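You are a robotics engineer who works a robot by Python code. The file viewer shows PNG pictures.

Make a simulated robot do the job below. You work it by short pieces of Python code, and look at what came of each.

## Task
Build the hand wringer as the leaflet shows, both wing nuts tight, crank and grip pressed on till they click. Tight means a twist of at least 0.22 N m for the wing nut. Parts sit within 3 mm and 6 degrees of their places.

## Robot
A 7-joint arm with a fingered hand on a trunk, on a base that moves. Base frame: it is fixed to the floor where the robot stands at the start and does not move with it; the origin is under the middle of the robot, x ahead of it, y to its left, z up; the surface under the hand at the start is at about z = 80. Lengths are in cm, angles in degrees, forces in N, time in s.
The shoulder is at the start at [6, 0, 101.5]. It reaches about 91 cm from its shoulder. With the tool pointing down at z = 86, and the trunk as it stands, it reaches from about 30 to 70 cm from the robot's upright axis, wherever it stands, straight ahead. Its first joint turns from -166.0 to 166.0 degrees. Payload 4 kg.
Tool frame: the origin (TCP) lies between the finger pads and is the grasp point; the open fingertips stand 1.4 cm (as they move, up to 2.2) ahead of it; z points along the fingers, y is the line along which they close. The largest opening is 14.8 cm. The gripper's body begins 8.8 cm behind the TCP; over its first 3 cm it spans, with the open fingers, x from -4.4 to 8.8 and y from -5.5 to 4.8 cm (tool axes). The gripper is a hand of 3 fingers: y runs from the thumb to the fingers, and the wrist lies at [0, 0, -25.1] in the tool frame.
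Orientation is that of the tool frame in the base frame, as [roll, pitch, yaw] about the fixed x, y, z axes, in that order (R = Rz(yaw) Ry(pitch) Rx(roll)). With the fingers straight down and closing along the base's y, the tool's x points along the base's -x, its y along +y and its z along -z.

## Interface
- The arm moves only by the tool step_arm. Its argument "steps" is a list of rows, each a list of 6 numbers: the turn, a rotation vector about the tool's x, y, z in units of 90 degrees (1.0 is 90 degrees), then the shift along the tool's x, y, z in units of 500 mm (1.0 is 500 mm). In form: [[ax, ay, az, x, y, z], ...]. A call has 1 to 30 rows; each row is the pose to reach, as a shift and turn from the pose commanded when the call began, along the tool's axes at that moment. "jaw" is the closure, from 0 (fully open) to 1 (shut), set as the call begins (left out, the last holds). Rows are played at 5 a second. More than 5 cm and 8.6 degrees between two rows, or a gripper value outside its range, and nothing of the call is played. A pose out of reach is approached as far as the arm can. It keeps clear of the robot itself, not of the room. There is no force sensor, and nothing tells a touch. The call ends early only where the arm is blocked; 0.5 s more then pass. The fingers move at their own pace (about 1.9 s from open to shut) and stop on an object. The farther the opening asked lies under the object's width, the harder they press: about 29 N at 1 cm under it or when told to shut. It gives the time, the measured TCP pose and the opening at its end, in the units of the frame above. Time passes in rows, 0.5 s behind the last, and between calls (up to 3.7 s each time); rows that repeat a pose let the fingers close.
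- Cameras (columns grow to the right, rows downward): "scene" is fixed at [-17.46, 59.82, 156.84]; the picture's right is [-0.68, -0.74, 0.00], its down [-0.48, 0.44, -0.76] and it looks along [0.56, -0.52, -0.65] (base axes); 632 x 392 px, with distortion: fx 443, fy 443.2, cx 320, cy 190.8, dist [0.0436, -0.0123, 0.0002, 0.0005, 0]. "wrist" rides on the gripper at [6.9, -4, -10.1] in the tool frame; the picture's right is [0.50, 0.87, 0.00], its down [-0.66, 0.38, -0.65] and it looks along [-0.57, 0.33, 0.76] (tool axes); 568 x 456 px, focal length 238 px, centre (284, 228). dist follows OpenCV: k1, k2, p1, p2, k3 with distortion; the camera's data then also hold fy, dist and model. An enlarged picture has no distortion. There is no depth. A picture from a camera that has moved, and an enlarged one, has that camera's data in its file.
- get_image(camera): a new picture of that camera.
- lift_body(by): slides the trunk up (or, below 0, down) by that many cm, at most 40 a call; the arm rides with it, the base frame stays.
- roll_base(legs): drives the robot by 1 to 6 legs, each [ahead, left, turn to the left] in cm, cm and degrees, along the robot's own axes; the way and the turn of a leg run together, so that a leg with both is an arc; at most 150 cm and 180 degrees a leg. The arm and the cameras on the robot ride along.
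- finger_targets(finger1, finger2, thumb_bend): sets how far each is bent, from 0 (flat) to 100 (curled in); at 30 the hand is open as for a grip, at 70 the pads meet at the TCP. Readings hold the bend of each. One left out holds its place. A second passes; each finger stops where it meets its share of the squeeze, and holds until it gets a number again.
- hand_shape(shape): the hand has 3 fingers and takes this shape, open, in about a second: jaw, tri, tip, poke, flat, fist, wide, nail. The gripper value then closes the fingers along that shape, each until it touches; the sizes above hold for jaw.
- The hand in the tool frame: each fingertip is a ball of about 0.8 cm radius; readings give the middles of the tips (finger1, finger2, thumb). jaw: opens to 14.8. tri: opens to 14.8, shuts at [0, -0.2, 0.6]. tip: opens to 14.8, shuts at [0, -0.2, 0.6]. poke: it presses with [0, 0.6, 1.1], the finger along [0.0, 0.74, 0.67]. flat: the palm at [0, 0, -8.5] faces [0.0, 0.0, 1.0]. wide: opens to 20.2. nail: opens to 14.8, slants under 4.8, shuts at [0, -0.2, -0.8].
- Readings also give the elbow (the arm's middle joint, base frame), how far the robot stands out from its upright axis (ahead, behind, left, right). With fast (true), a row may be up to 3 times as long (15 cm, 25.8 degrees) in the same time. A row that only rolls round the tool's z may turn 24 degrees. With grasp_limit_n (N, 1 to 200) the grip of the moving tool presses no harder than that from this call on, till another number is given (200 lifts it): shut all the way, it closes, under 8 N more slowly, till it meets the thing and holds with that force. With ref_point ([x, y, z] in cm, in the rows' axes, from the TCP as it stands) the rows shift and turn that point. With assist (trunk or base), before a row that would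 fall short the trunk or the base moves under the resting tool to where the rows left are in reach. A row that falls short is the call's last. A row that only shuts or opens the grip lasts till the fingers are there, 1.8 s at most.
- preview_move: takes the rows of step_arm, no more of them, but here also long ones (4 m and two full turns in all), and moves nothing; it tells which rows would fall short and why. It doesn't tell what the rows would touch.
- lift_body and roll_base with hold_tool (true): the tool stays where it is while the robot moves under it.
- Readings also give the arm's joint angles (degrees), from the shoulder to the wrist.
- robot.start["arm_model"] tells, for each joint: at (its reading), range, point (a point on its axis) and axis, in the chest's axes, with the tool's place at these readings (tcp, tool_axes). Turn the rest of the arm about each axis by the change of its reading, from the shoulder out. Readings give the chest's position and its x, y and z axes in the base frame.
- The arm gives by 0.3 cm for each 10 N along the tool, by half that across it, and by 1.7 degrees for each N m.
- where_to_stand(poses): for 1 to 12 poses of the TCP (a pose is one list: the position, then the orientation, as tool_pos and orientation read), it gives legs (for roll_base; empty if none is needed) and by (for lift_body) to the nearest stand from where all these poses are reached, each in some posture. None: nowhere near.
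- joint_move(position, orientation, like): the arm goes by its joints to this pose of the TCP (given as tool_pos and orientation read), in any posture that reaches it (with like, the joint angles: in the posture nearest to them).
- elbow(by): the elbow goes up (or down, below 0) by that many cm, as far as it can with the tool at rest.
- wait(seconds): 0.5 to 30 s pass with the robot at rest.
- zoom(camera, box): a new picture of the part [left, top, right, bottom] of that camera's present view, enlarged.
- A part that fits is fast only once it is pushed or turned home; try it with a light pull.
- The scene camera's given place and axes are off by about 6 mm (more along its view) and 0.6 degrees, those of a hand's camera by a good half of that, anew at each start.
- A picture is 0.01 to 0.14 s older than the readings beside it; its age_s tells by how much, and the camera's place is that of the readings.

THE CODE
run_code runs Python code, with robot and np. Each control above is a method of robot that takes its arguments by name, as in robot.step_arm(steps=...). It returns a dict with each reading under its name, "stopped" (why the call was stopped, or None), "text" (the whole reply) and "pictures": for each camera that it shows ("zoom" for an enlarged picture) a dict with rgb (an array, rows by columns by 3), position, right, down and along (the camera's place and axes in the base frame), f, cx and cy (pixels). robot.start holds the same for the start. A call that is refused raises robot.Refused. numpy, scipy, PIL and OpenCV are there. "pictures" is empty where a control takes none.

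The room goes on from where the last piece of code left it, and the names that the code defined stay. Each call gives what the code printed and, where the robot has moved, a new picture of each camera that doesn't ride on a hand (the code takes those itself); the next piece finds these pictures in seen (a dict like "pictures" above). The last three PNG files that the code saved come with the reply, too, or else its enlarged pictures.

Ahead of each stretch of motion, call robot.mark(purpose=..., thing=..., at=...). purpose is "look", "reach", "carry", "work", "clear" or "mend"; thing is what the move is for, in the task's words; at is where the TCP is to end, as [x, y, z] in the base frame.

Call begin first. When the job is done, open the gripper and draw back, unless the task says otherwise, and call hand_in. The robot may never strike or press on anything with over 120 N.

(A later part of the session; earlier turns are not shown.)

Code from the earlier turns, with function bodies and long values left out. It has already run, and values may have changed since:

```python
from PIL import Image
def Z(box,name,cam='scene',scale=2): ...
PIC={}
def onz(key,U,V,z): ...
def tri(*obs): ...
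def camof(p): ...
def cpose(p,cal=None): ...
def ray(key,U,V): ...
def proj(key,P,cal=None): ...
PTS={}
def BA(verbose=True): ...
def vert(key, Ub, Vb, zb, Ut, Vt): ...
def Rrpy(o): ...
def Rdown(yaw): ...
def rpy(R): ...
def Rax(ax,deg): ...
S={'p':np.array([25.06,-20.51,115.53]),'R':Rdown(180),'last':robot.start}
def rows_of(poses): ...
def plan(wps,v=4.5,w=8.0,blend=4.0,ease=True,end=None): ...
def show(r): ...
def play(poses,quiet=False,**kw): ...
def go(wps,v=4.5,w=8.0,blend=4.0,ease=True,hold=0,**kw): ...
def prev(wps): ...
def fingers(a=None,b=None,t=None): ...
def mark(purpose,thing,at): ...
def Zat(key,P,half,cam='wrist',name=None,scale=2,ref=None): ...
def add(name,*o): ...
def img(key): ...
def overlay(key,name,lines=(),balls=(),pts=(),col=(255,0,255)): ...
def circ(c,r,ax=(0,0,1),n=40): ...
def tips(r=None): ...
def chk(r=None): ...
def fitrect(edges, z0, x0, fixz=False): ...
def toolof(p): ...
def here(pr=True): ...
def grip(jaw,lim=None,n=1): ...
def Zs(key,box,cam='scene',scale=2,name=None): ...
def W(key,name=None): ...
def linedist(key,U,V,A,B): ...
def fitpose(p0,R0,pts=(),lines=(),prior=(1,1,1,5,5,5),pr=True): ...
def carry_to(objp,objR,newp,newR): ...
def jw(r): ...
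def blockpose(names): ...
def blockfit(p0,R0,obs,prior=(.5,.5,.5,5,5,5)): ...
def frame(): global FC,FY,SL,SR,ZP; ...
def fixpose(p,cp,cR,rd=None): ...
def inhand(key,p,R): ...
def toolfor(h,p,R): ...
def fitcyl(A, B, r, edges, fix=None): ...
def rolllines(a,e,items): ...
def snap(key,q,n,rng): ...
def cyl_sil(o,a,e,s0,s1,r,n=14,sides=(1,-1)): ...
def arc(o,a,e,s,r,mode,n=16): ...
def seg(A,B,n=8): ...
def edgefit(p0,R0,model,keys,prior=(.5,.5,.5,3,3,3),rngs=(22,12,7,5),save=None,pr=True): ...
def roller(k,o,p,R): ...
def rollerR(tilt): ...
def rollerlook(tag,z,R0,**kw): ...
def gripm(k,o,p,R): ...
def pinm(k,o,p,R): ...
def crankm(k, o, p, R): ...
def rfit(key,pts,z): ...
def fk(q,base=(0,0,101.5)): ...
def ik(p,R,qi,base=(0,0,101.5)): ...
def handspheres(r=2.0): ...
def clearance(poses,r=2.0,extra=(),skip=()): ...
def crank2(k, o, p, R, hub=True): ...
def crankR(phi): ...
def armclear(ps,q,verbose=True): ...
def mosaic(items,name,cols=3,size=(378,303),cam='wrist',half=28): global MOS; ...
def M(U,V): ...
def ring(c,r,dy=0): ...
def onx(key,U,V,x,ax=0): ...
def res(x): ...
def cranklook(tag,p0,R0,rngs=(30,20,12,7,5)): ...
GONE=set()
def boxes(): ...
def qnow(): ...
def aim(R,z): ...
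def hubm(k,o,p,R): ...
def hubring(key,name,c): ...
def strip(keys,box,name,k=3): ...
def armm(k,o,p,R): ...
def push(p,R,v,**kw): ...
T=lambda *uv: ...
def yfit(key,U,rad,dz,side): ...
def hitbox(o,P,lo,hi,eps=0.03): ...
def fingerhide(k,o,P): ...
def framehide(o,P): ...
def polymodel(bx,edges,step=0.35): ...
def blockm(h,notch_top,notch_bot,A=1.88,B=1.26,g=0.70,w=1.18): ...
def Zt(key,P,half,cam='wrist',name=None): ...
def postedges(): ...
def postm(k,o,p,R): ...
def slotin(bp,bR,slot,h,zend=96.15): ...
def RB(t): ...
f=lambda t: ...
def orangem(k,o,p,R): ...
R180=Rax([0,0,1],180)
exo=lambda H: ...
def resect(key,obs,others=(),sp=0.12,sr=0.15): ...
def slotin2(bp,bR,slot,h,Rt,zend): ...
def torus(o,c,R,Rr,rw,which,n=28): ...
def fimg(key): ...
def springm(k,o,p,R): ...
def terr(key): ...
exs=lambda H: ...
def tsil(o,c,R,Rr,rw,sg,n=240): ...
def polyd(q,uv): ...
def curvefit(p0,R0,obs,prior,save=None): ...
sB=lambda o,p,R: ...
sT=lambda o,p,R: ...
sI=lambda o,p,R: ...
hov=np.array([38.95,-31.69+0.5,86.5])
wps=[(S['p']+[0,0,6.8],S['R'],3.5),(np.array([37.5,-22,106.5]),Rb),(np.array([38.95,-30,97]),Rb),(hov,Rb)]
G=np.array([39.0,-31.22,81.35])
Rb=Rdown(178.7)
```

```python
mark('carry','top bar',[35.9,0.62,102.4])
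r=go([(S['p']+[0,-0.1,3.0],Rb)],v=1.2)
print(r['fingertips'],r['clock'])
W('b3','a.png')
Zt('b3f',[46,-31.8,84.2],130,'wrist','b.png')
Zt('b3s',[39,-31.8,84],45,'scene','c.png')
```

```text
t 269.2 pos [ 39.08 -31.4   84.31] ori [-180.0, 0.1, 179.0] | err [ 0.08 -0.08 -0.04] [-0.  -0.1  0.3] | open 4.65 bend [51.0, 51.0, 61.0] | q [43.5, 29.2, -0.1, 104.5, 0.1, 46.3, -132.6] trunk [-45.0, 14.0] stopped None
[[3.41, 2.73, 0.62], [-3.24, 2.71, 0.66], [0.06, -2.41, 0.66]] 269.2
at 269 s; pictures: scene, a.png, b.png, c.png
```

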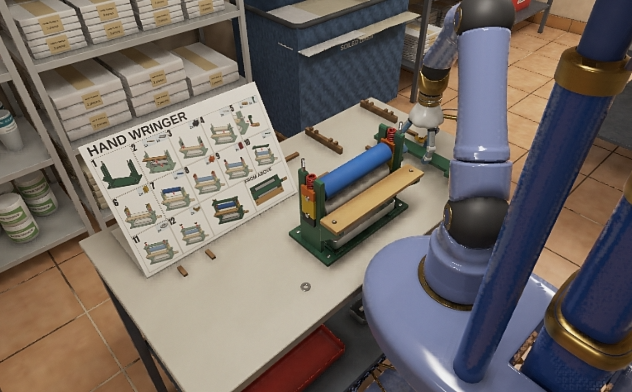

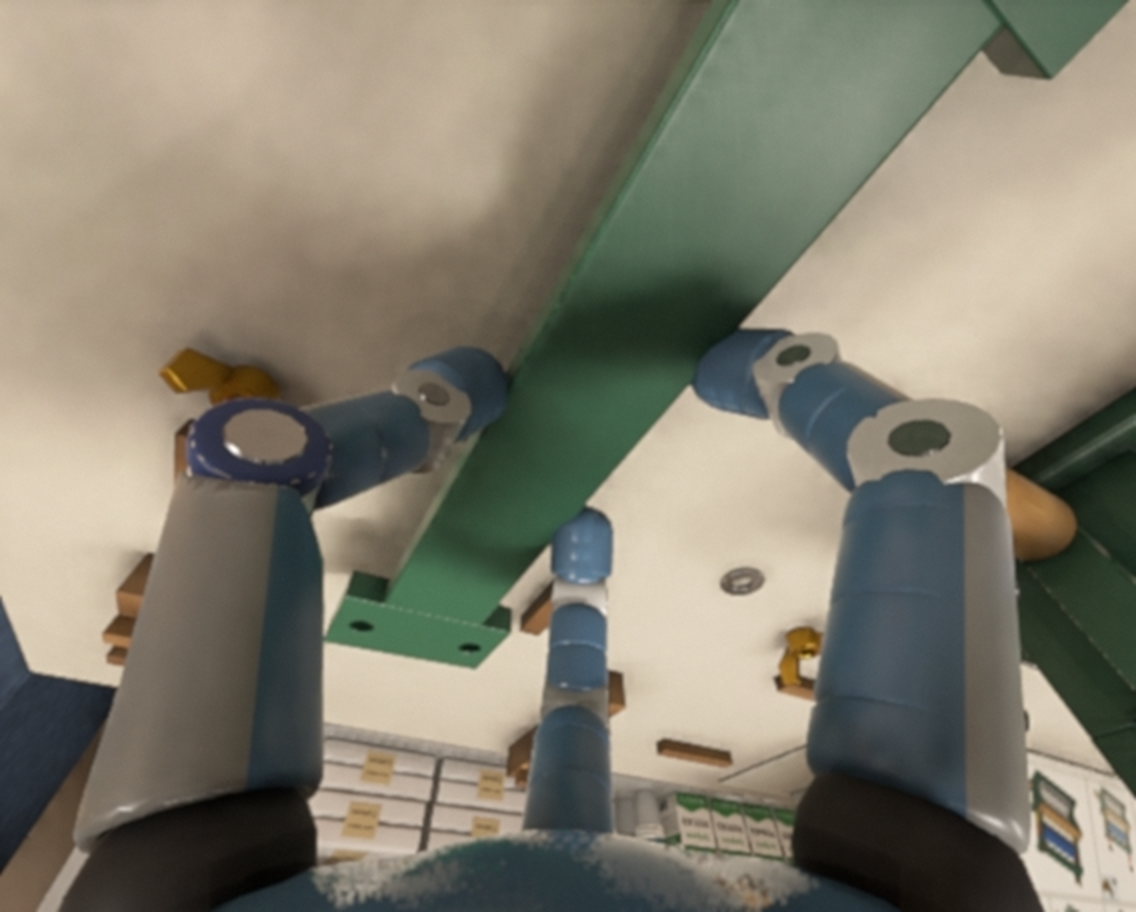

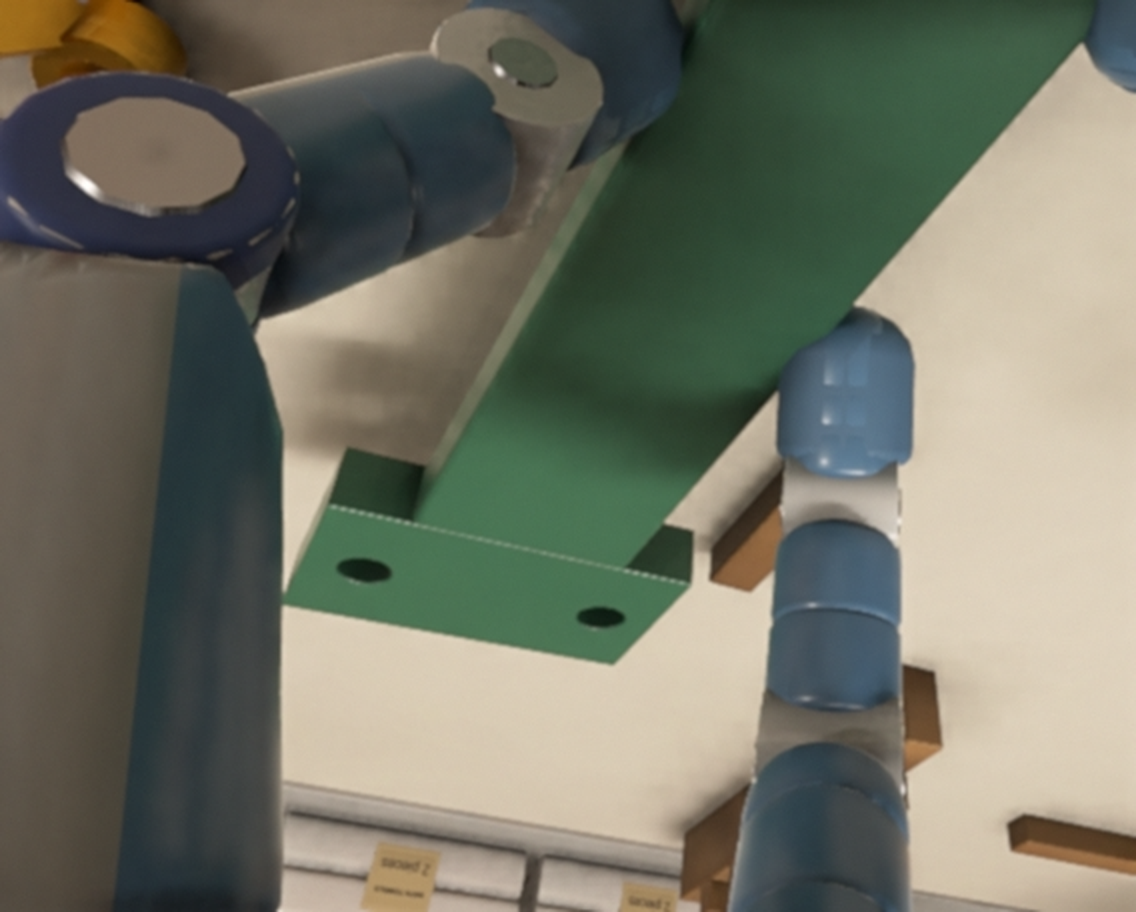

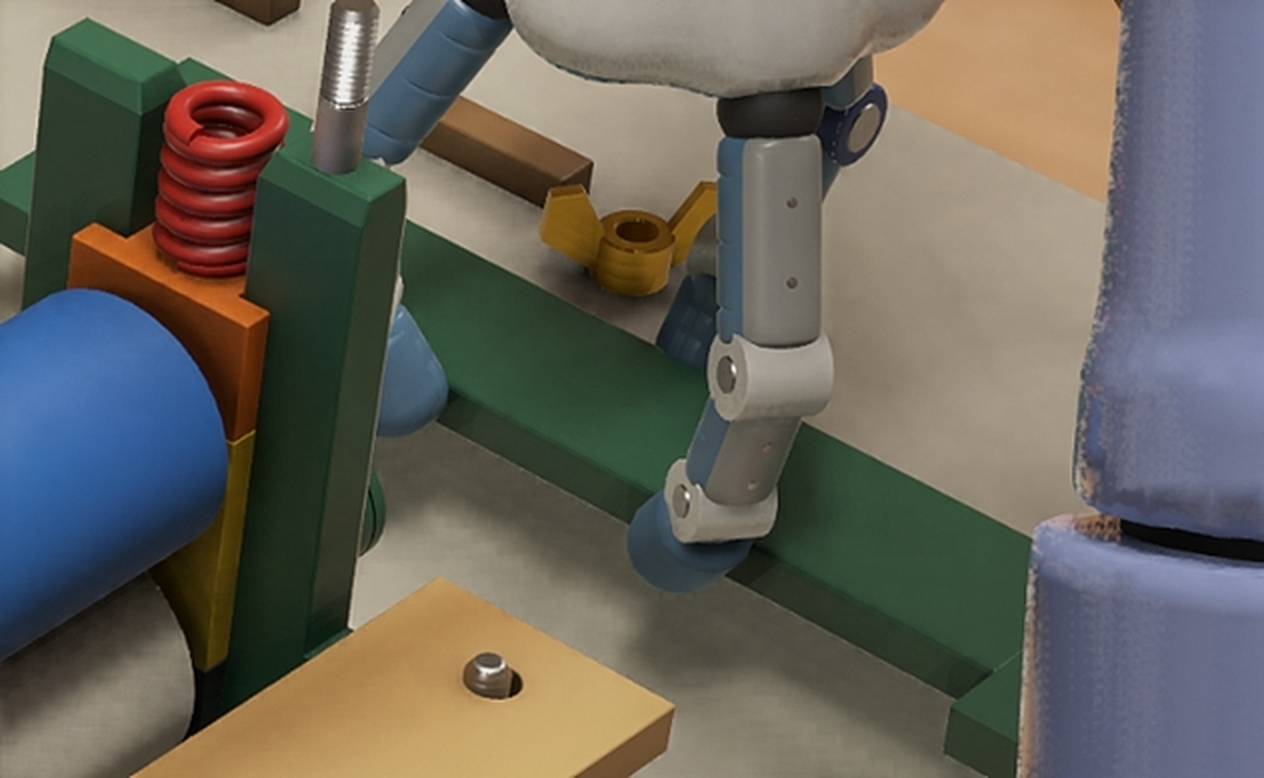

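```python
bxs=[(np.array([10.5,-3.4,-1.2]),np.array([14.5,3.4,0])),(np.array([-14.5,-3.4,-1.2]),np.array([-10.5,3.4,0])),(np.array([-10.5,-2,-1.2]),np.array([10.5,2,-0.03]))]
def bar_edges():
    E=[]
    for s in (1,-1):
        c=[(s*10.5,-3.4),(s*14.5,-3.4),(s*14.5,3.4),(s*10.5,3.4)]
        for z in (0,-1.2):
            for a,b in zip(c[:-1],c[1:]): E.append(((*a,z),(*b,z)))
            for t in (1,-1): E.append(((s*10.5,t*2.1,z),(s*10.5,t*3.4,z)))
        for a in c: E.append(((*a,0),(*a,-1.2)))
        for t in (1,-1):
            th=np.linspace(0,2*np.pi,13);P=[(s*12.5+0.5*np.cos(u),t*2.3+0.5*np.sin(u),0) for u in th]
            E+=list(zip(P[:-1],P[1:]))
    return E
barm=polymodel(bxs,bar_edges(),0.4)
pb1,Rb1=fitpose([39,-31.82,81.23],Rax([0,0,1],-1.3),pts=[((12.5,-2.3,0),'b1f',327,595),((12.5,2.3,0),'b1f',563,671),((10.5,-3.4,0),'b1f',297,510),((14.5,-3.4,0),'b1f',243,636),((14.5,3.4,0),'b1f',577,737),((10.5,3.4,0),'b1f',656,632),((10.5,-3.4,-1.2),'b1f',317,465),((-10.5,3.4,0),'b1n',703,108),((-10.5,3.4,-1.2),'b1n',651,111)],lines=[((-10,2,0),(10,2,0),'b1n',5,912),((-10,2,0),(10,2,0),'b1n',612,25)])
pb2,Rb2=fitpose(pb1,Rb1,pts=[((12.5,-2.3,0),'b2f',320,563),((12.5,2.3,0),'b2f',559,627),((10.5,-3.4,0),'b2f',286,492),((14.5,3.4,0),'b2f',574,679),((10.5,3.4,0),'b2f',649,594),((10.5,-3.4,-1.2),'b2f',308,438),((-10.5,3.4,0),'b2',1033,58),((-10.5,3.4,-1.2),'b2',988,58)],lines=[((-10,2,0),(10,2,0),'b2',740,292),((-10,2,0),(10,2,0),'b2',975,5),((-10,-2,-1.2),(10,-2,-1.2),'b2',678,0)])
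pb3,Rb3=fitpose(pb1+[0,0,3],Rb1,pts=[((12.5,-2.3,0),'b3f',364,570),((12.5,2.3,0),'b3f',601,617),((10.5,-3.4,0),'b3f',330,506),((14.5,-3.4,0),'b3f',285,604),((14.5,3.4,0),'b3f',614,665),((10.5,3.4,0),'b3f',691,583),((10.5,-3.4,-1.2),'b3f',348,448),((10.5,3.4,-1.2),'b3f',693,531),((-10.5,3.4,0),'b3',1051,78),((-10.5,3.4,-1.2),'b3',1003,73)],lines=[((-10,2,0),(10,2,0),'b3',755,308),((-10,2,0),(10,2,0),'b3',1000,28),((-10,-2,-1.2),(10,-2,-1.2),'b3',712,0)])
for k,p_,R_ in (('b2f',pb2,Rb2),('b3f',pb3,Rb3)):
    h=inhand(k,p_,R_);print(h[0],rpy(R180.T@h[1]) if False else h[1].round(3))
    print(' tips in bar frame',(np.array(PIC[k]['tips'])-h[0])@h[1])
```

```text
pos [ 39.04 -31.93  81.44] rpy [ 0.13  1.03 -0.82] delta [ 0.04 -0.11  0.21  0.15  1.03  0.48] sd [0.05 0.03 0.07 0.39 0.44 0.17] 
 res [ 0.7  0.6  0.3  0.  -1.1  0.1  0.2  0.5  0.4  0.2  0.6  0.4 -0.4 -1.6 -0.2  1.1  0.3 -0.4  0.9  0.1]
pos [ 39.   -31.94  81.16] rpy [-0.3   0.03 -1.26] delta [-0.04 -0.01 -0.28 -0.45 -0.99 -0.44] sd [0.06 0.03 0.05 0.4  0.36 0.18] 
 res [ 0.3  0.8  0.2 -0.3 -1.7 -0.   0.1  0.3  1.8  0.6 -0.2 -1.9 -0.2  0.8 -1.1 -0.1 -0.6 -1.   1.5]
pos [ 39.1  -31.32  84.11] rpy [-2.84  1.07 -0.7 ] delta [ 0.05  0.61 -0.33 -2.97  0.08  0.17] sd [0.05 0.03 0.05 0.32 0.3  0.18] 
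 res [ 0.6  0.4  0.   0.2 -1.2 -0.3 -1.3  0.2  0.4  0.2  1.1  1.  -0.3 -1.3  1.4 -1.2 -0.3  1.1 -1.   0.2 -1.  -0.6  1.9]
[-0.01 -0.52  0.32] [[-1.   -0.   -0.  ]
 [-0.    1.   -0.01]
 [ 0.   -0.01 -1.  ]]
 tips in bar frame [[-3.31  2.86 -0.26]
 [ 3.31  2.73 -0.34]
 [ 0.03 -2.38 -0.48]]
[-0.09  0.05  0.2 ] [[-1.    0.01 -0.02]
 [ 0.01  1.    0.05]
 [ 0.02  0.05 -1.  ]]
 tips in bar frame [[-3.47  2.73 -0.35]
 [ 3.18  2.66 -0.26]
 [-0.16 -2.43 -0.58]]
at 269 s; pictures: none, as the robot has not moved
```

```python
r=robot.wait(seconds=1.5);S['last']=r;show(r);print(r['fingertips'])
Zs('b4f',PIC['b3f'].get('box') or [0,0,10,10],'wrist') if PIC['b3f'].get('box') else None
W('b4','a.png')
Zt('b4f',[46,-31.8,84.2],130,'wrist','b.png')
for k in ('b3f','b4f'):
    p_,R_=edgefit(pb3,Rb3,barm,[k,k[:2]] if 'tips' in PIC[k[:2]] else [k],prior=(.3,.3,.3,2,2,2),rngs=(10,6,4));h=inhand(k,p_,R_);print(h[0],h[1].round(3)[2])
a=np.asarray(img('b3').convert('L'),float);b=np.asarray(img('b4').convert('L'),float)
Image.fromarray(np.clip(128+3*(a/a.mean()-b/b.mean())*a.mean(),0,255).astype('uint8')).save('c.png')
```

```text
t 270.7 pos [ 39.08 -31.39  84.29] ori [-180.0, 0.1, 179.0] | err [ 0.08 -0.07 -0.06] [-0.  -0.1  0.3] | open 4.65 bend [51.0, 51.0, 61.0] | q [43.5, 29.2, -0.1, 104.5, 0.1, 46.3, -132.6] trunk [-45.0, 14.0] stopped None
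[[3.41, 2.73, 0.62], [-3.24, 2.71, 0.66], [0.06, -2.41, 0.66]]
pos [ 39.5  -31.16  83.83] rpy [-3.08  0.72 -0.9 ] delta [ 0.4   0.17 -0.28 -0.25 -0.35 -0.2 ] sd [0.25 0.19 0.26 0.42 0.65 0.58] n 41 inl 38
[-0.49  0.22  0.48] [ 0.01  0.05 -1.  ]
pos [ 39.39 -31.18  83.88] rpy [-3.06  0.77 -0.95] delta [ 0.29  0.14 -0.23 -0.23 -0.3  -0.25] sd [0.24 0.18 0.23 0.41 0.58 0.57] n 41 inl 38
[-0.38  0.19  0.42] [ 0.01  0.05 -1.  ]
at 271 s; pictures: scene, a.png, b.png, c.png
```

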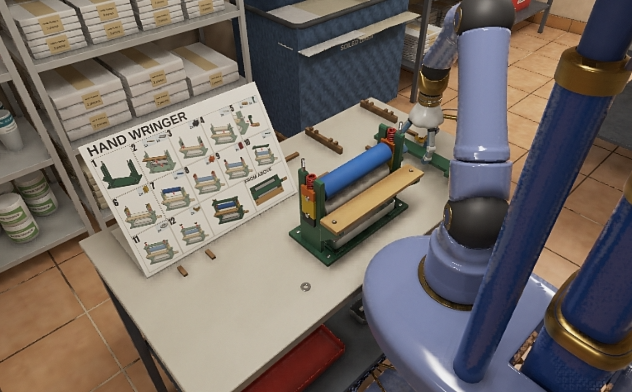

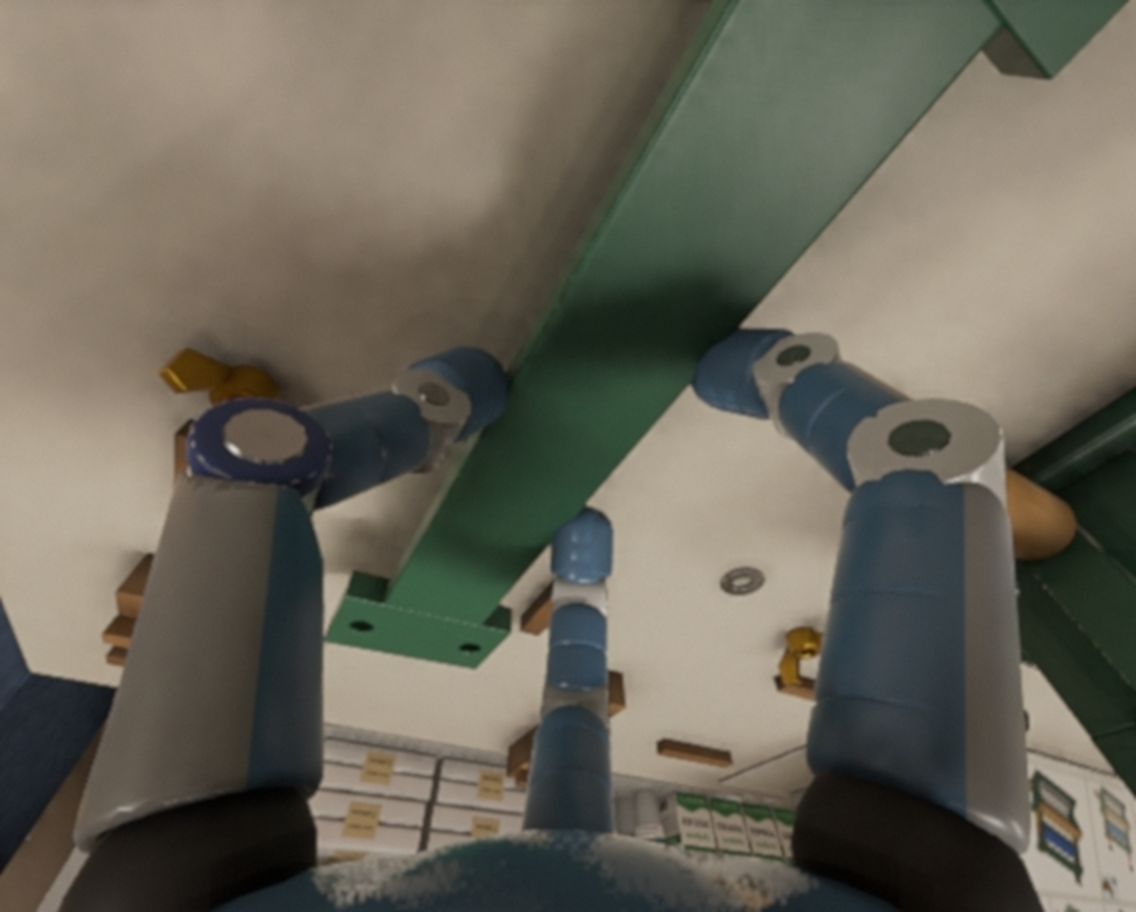

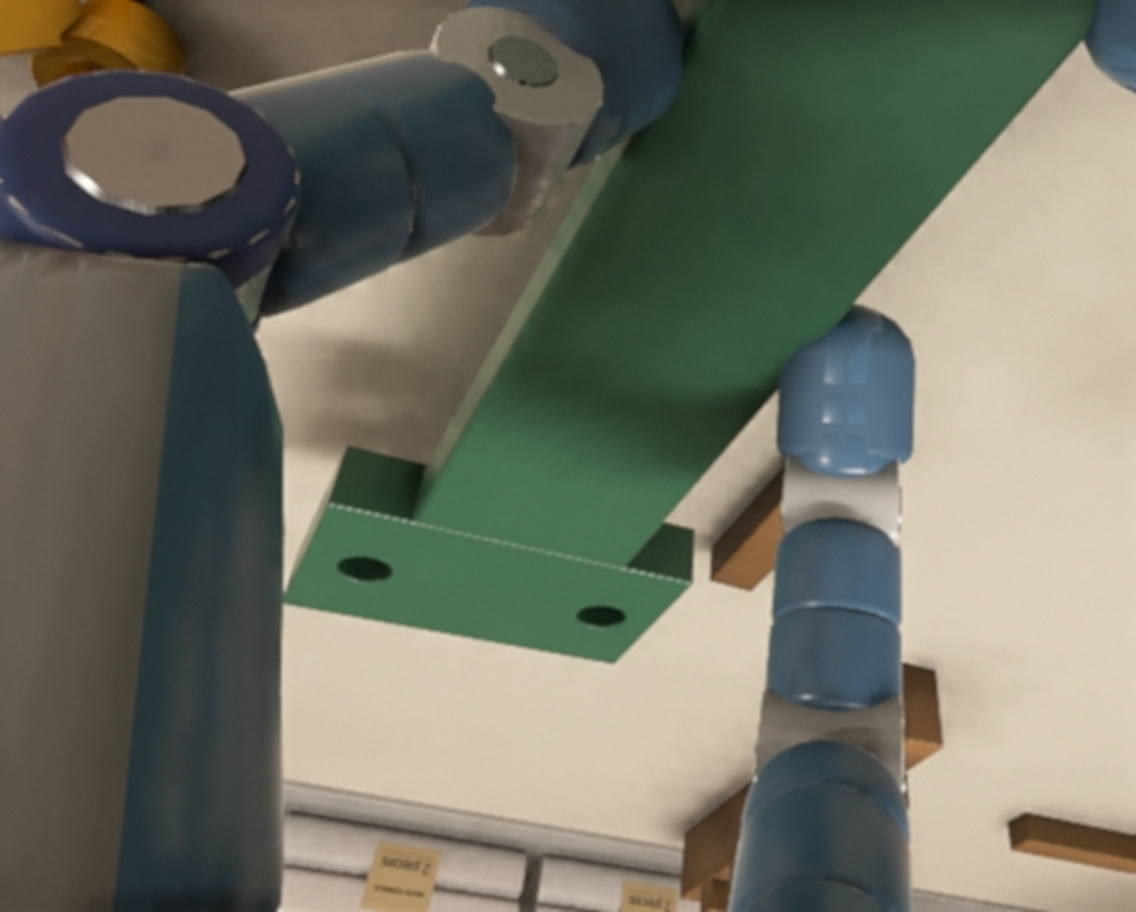

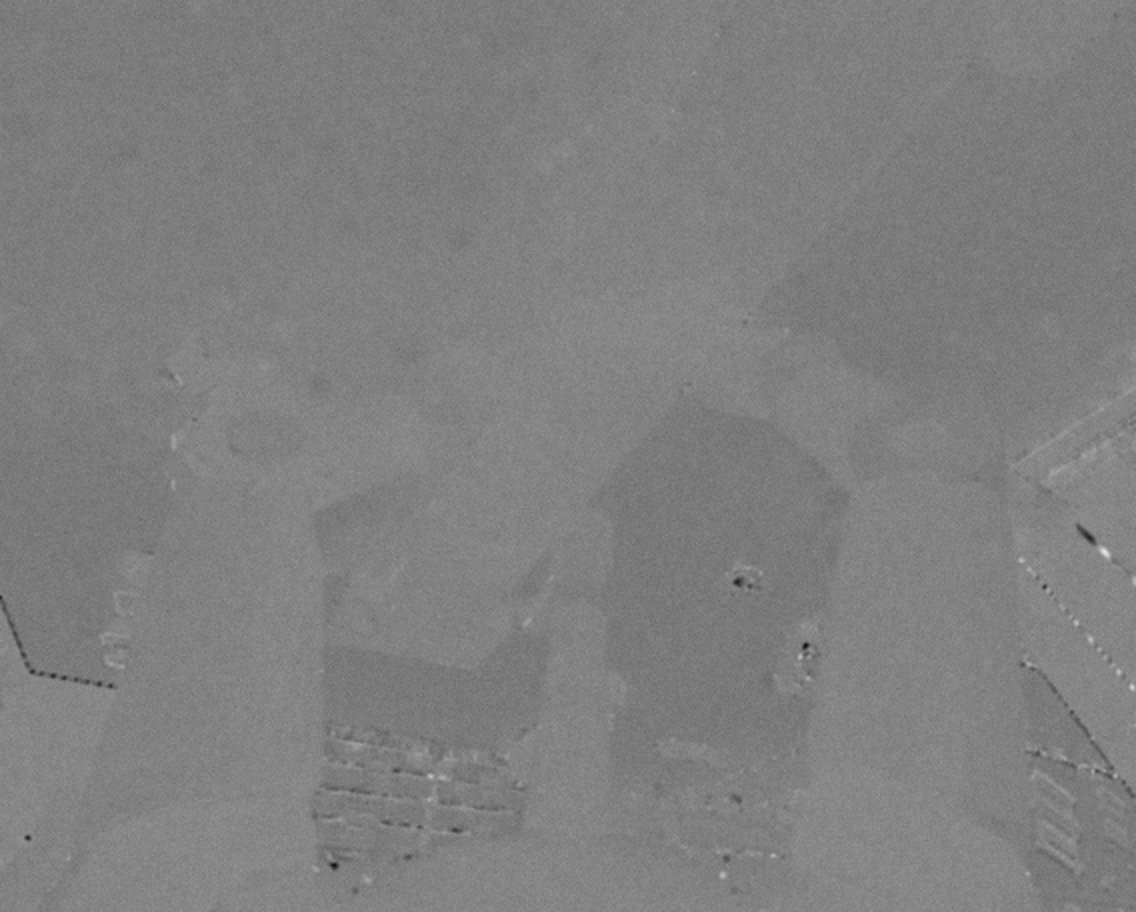

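```python
HB=inhand('b3f',pb3,Rb3)
BC=(PTS['studL']+PTS['studR'])/2;print(BC,PTS['studL'],PTS['studR'])
RBar=Rax([0,0,1],-90)
tp,tR=toolfor(HB,[BC[0],BC[1],105.9],RBar);print(tp,rpy(tR))
tpm,tRm=toolfor(HB,[38.2,-17,108.3],Rax([0,0,1],-38))
tp0,tR0=toolfor(HB,[39.0,-30.5,106.5],Rax([0,0,1],-3))
wps=[(tp0,tR0),(tpm,tRm),(tp+[0,-0.5,1.8],tR),(tp,tR,1.5)]
ps=plan(wps,3.6,7.5,5.0)
exb=[(HB[0]+HB[1]@np.array([x,y,-0.6]),0.7) for x in (-14,-11,11,14) for y in (-2.9,0,2.9)]+[(HB[0]+HB[1]@np.array([x,y,-0.6]),0.7) for x in np.arange(-9,10,2) for y in (-1.4,1.4)]
GONE.add('bar')
clearance(ps[:-1],3.6,exb)
r=robot.preview_move(steps=rows_of(ps));print(r['text'][:100])
a=armclear(ps,qnow(),False);print([round(float(x[2]),1) for x in a])
for p_,R_ in ps: print(p_,rpy(R_))
```

```text
[ 35.34   0.61 104.03] [ 37.64  13.11 104.03] [ 33.03 -11.89 104.03]
[ 35.28   0.7  106.1 ] [177.12   1.13  89.56]
{'studL': (1.4, 18), 'studR': (1.4, 18)} 19
every row is in reach
fingertips at the last pose, as now bent (base frame): [[38.0, 4.0, 105.6], [3
[14.1, 16.0, 16.2, 16.2, 16.2, 16.2, 16.2, 16.2, 16.2, 16.2, 16.2, 16.2, 16.2, 16.2, 16.2, 16.2, 16.2, 16.2, 16.2, 16.2]
[ 38.99 -31.25  86.31] [179.75   0.1  178.51]
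[ 38.98 -31.13  89.86] [179.29   0.29 178.18]
[ 38.96 -31.01  93.41] [178.84   0.47 177.84]
[ 38.95 -30.89  96.97] [178.38   0.65 177.5 ]
[ 38.93 -30.76 100.52] [177.92   0.83 177.15]
[ 38.89 -30.3  104.03] [177.43   1.02 176.79]
[ 38.79 -28.55 106.32] [177.12   1.13 173.01]
[ 38.65 -26.28 107.24] [177.12   1.13 165.6 ]
[ 38.48 -23.43 107.64] [177.12   1.13 158.19]
[ 38.3  -20.56 108.01] [177.12   1.13 150.78]
[ 38.04 -17.69 108.25] [177.12   1.13 143.37]
[ 37.74 -15.14 108.35] [177.12   1.13 135.96]
[ 37.39 -12.69 108.35] [177.12   1.13 128.55]
[ 36.99 -10.24 108.26] [177.12   1.13 121.14]
[ 36.59  -7.79 108.18] [177.12   1.13 113.73]
[ 36.19  -5.34 108.09] [177.12   1.13 106.32]
[ 35.79  -2.89 108.01] [177.12   1.13  98.9 ]
[ 35.39  -0.45 107.91] [177.12   1.13  91.49]
[ 35.28   0.52 106.74] [177.12   1.13  89.56]
[ 35.28   0.7  106.1 ] [177.12   1.13  89.56]
at 271 s; pictures: scene
```

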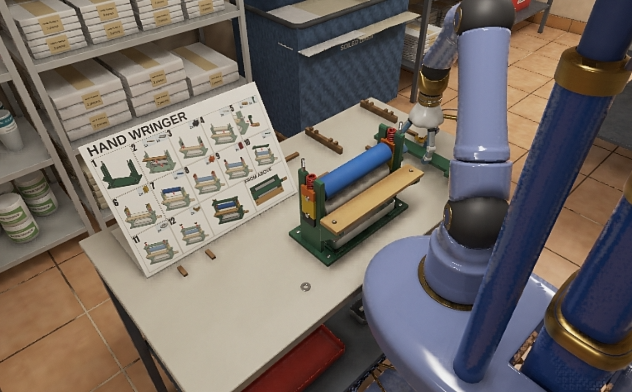

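```python
r=play(ps);print(r['fingertips'])
W('b5','a.png')
Zt('b5r',[34.5,-11.9,104.5],60,'wrist','b.png')
Zt('b5sl',[36,13.1,104.5],26,'scene','c.png')
```

```text
t 275.1 pos [ 35.25   0.55 106.19] ori [177.1, 1.3, 89.5] | err [-0.03 -0.15  0.09] [-0.17 -0.02 -0.06] | open 3.38 bend [56.0, 54.0, 62.0] | q [26.7, -15.1, 23.6, 116.8, 5.0, 74.2, -4.5] trunk [-45.0, 14.0] stopped None
[[2.81, 1.95, 0.53], [-3.32, 1.92, 0.69], [0.04, -2.13, 0.46]]
at 276 s; pictures: scene, a.png, b.png, c.png
```

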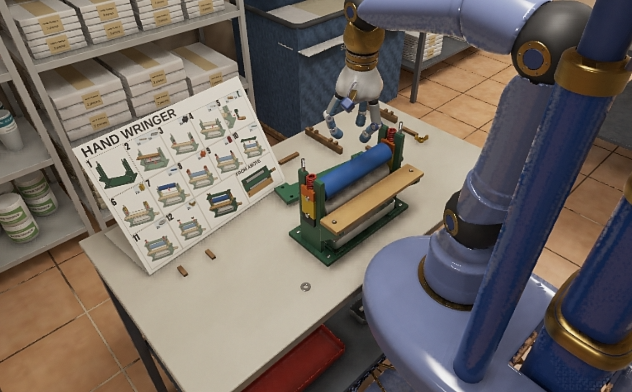

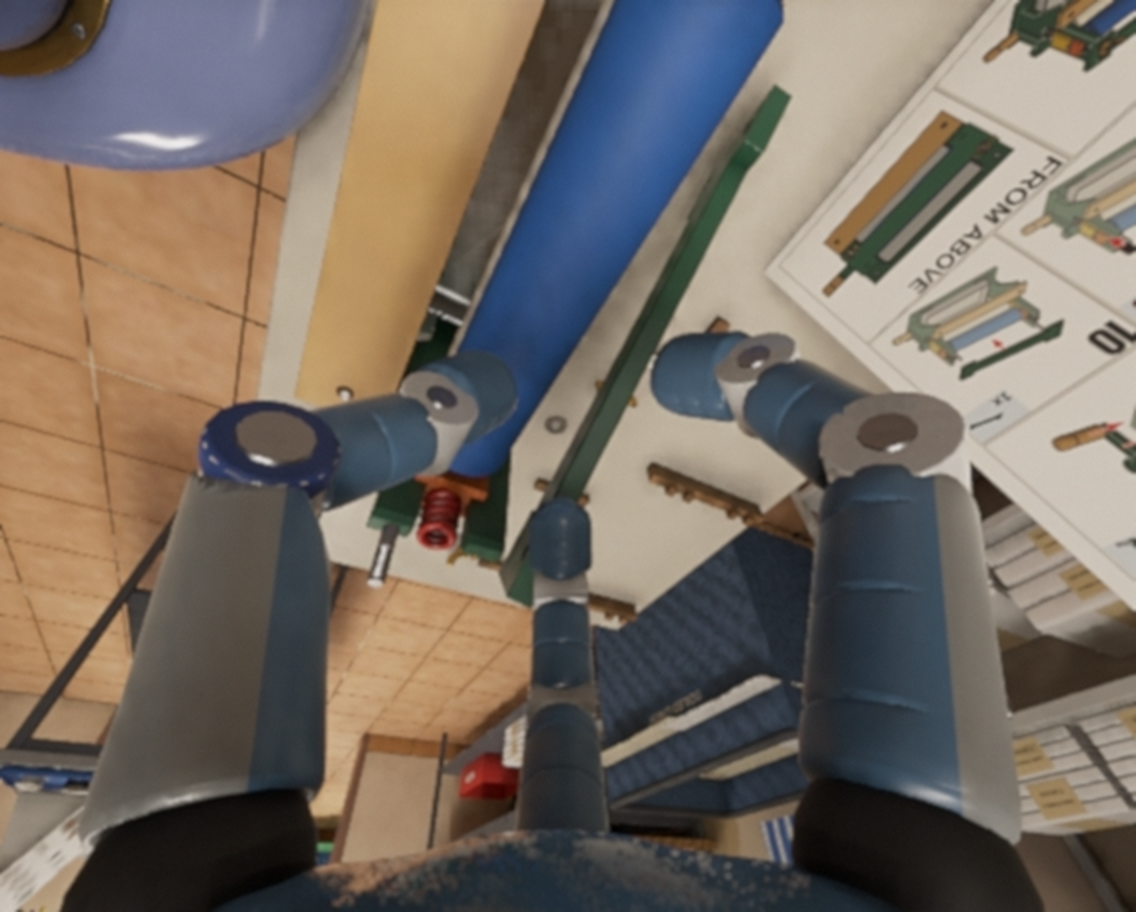

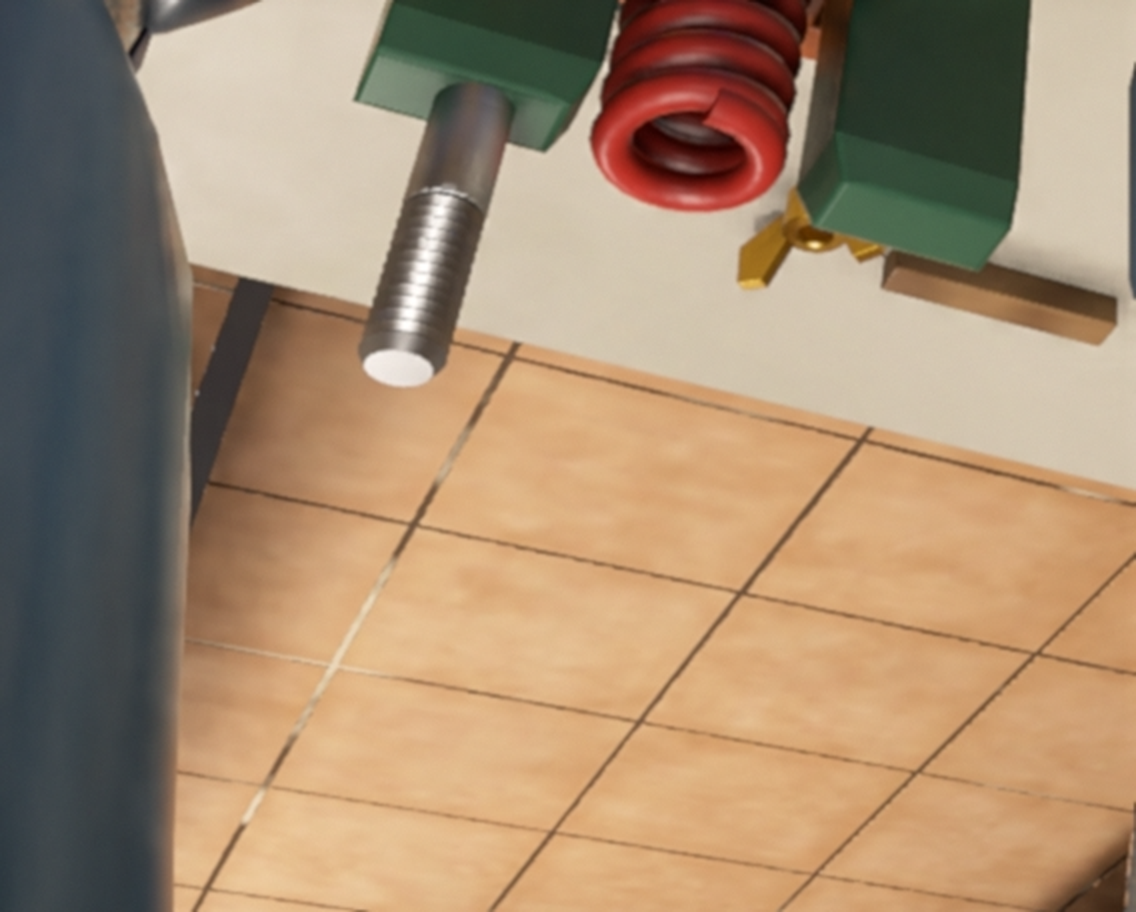

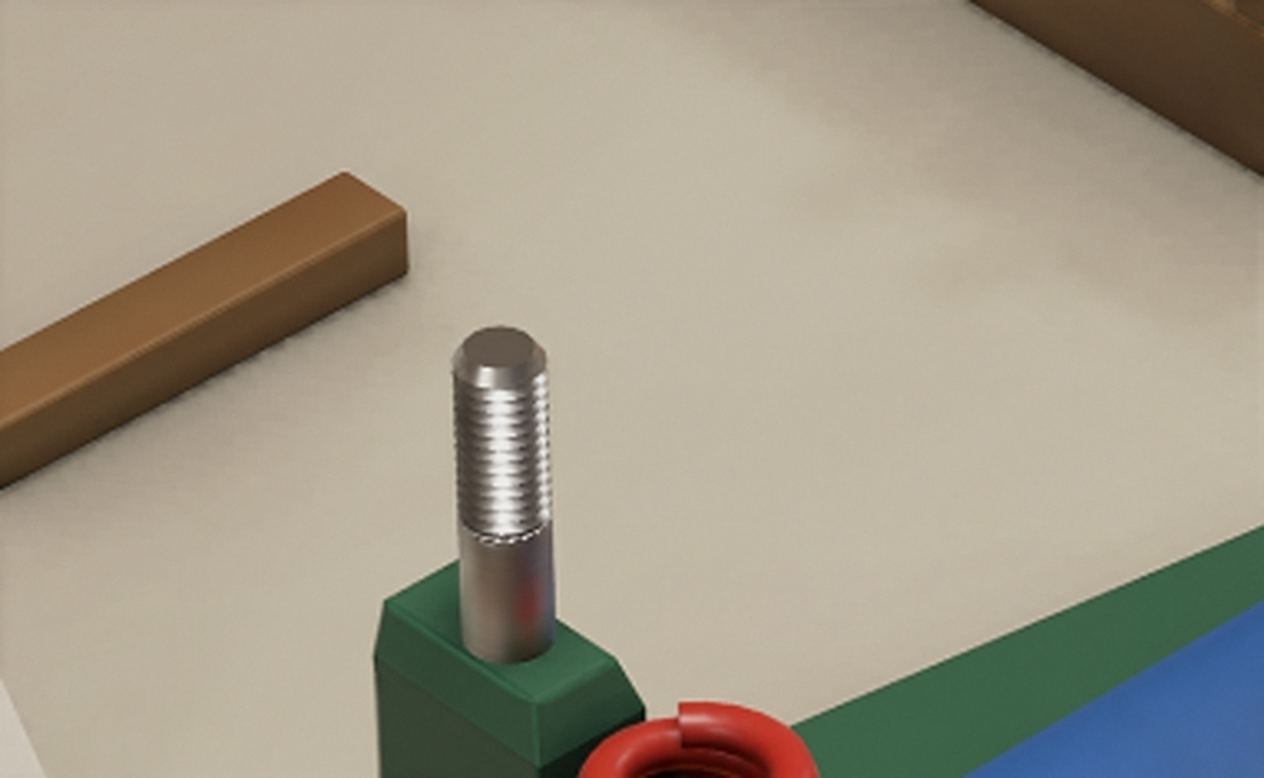

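```python
W('m1','a.png')
Zs('m1s',[230,110,440,240],'scene',name='b.png')
Zs('m1t',[60,60,330,290],'scene',name='c.png')
print(S['last']['text'])
```

```text
clock: 275.1
tool_pos: [35.25, 0.55, 106.19]
orientation: [177.1, 1.3, 89.5]
opening: 3.38
shape: fingers
bend: [56.0, 54.0, 62.0]
fingertips: [[2.81, 1.95, 0.53], [-3.32, 1.92, 0.69], [0.04, -2.13, 0.46]]
joint angles: [26.7, -15.1, 23.6, 116.8, 5.0, 74.2, -4.5]
elbow: [1.93, 3.81, 134.92]
joints allow a turn about the tool's z of: [240.0, -180.0]
trunk travel left (down, up): [-45.0, 14.0]
robot x, y, heading: [0.01, -0.06, -0.1]
stands out: [39.6, 28.5, 32.2, 26.1]
chest position: [0.02, -0.01, 101.51]
chest axes: [[1.0, 0.0, 0.0001], [0.0, 1.0, -0.0001], [-0.0001, 0.0001, 1.0]]
at 276 s; pictures: a.png, b.png, c.png
```

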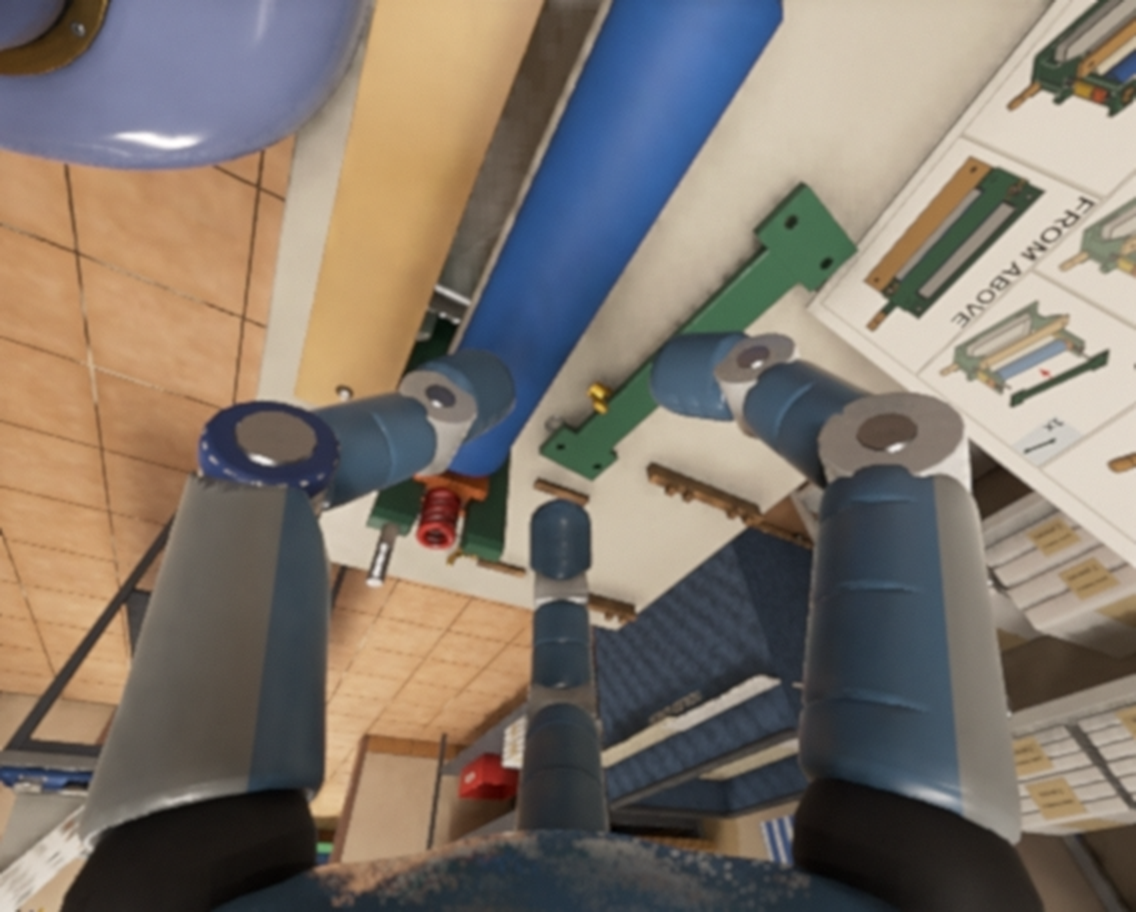

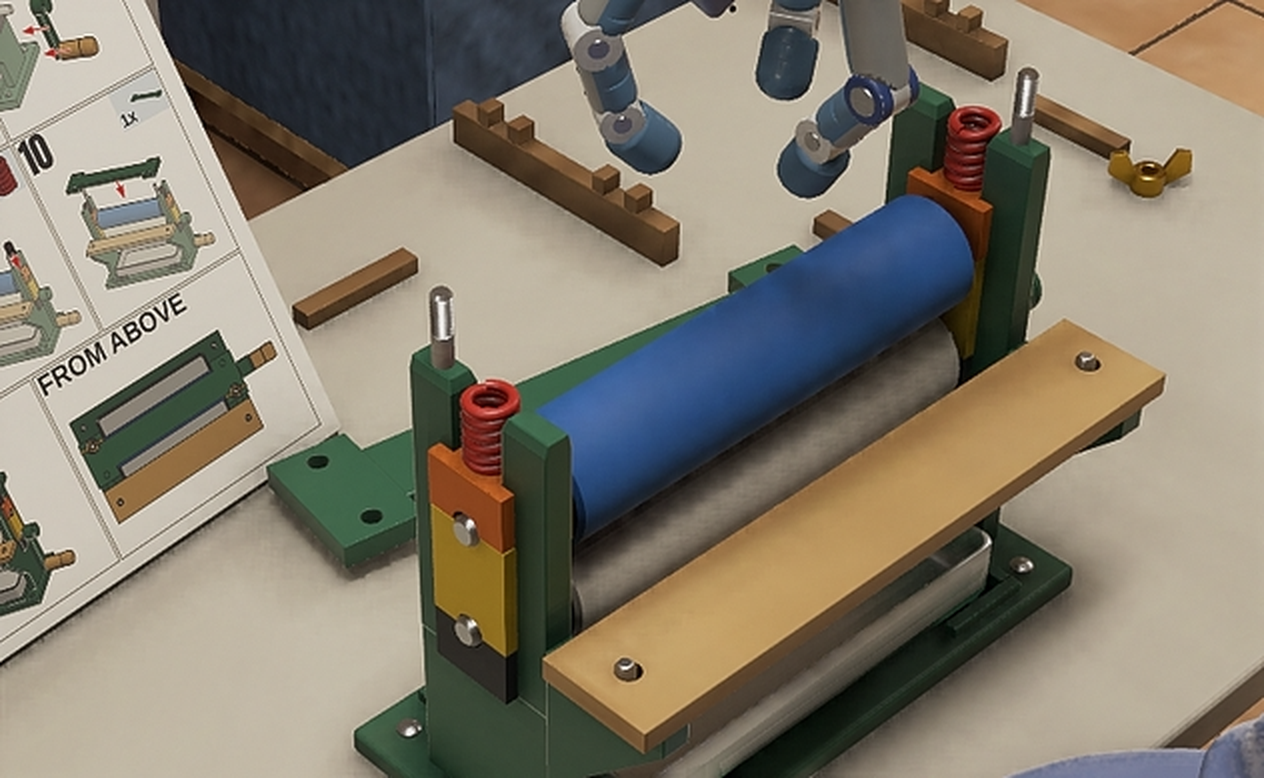

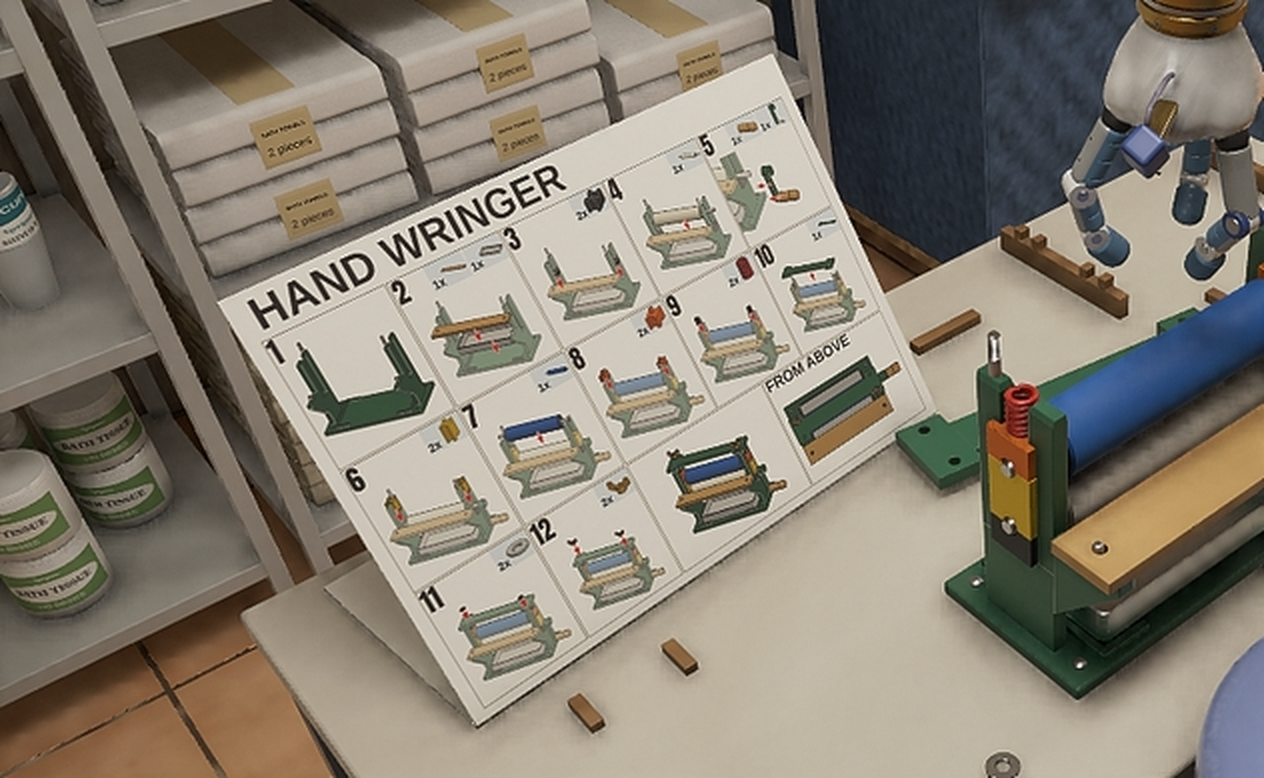

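```python
Zs('m2l',[350,80,450,160],'wrist',name='a.png');PIC['m2l']['tips']=S['last']['fingertips']
Zs('m2r',[255,175,345,247],'wrist',name='b.png');PIC['m2r']['tips']=S['last']['fingertips']
Zs('m2s',[265,160,335,215],'scene',name='c.png')
```

```text
at 276 s; pictures: a.png, b.png, c.png
```

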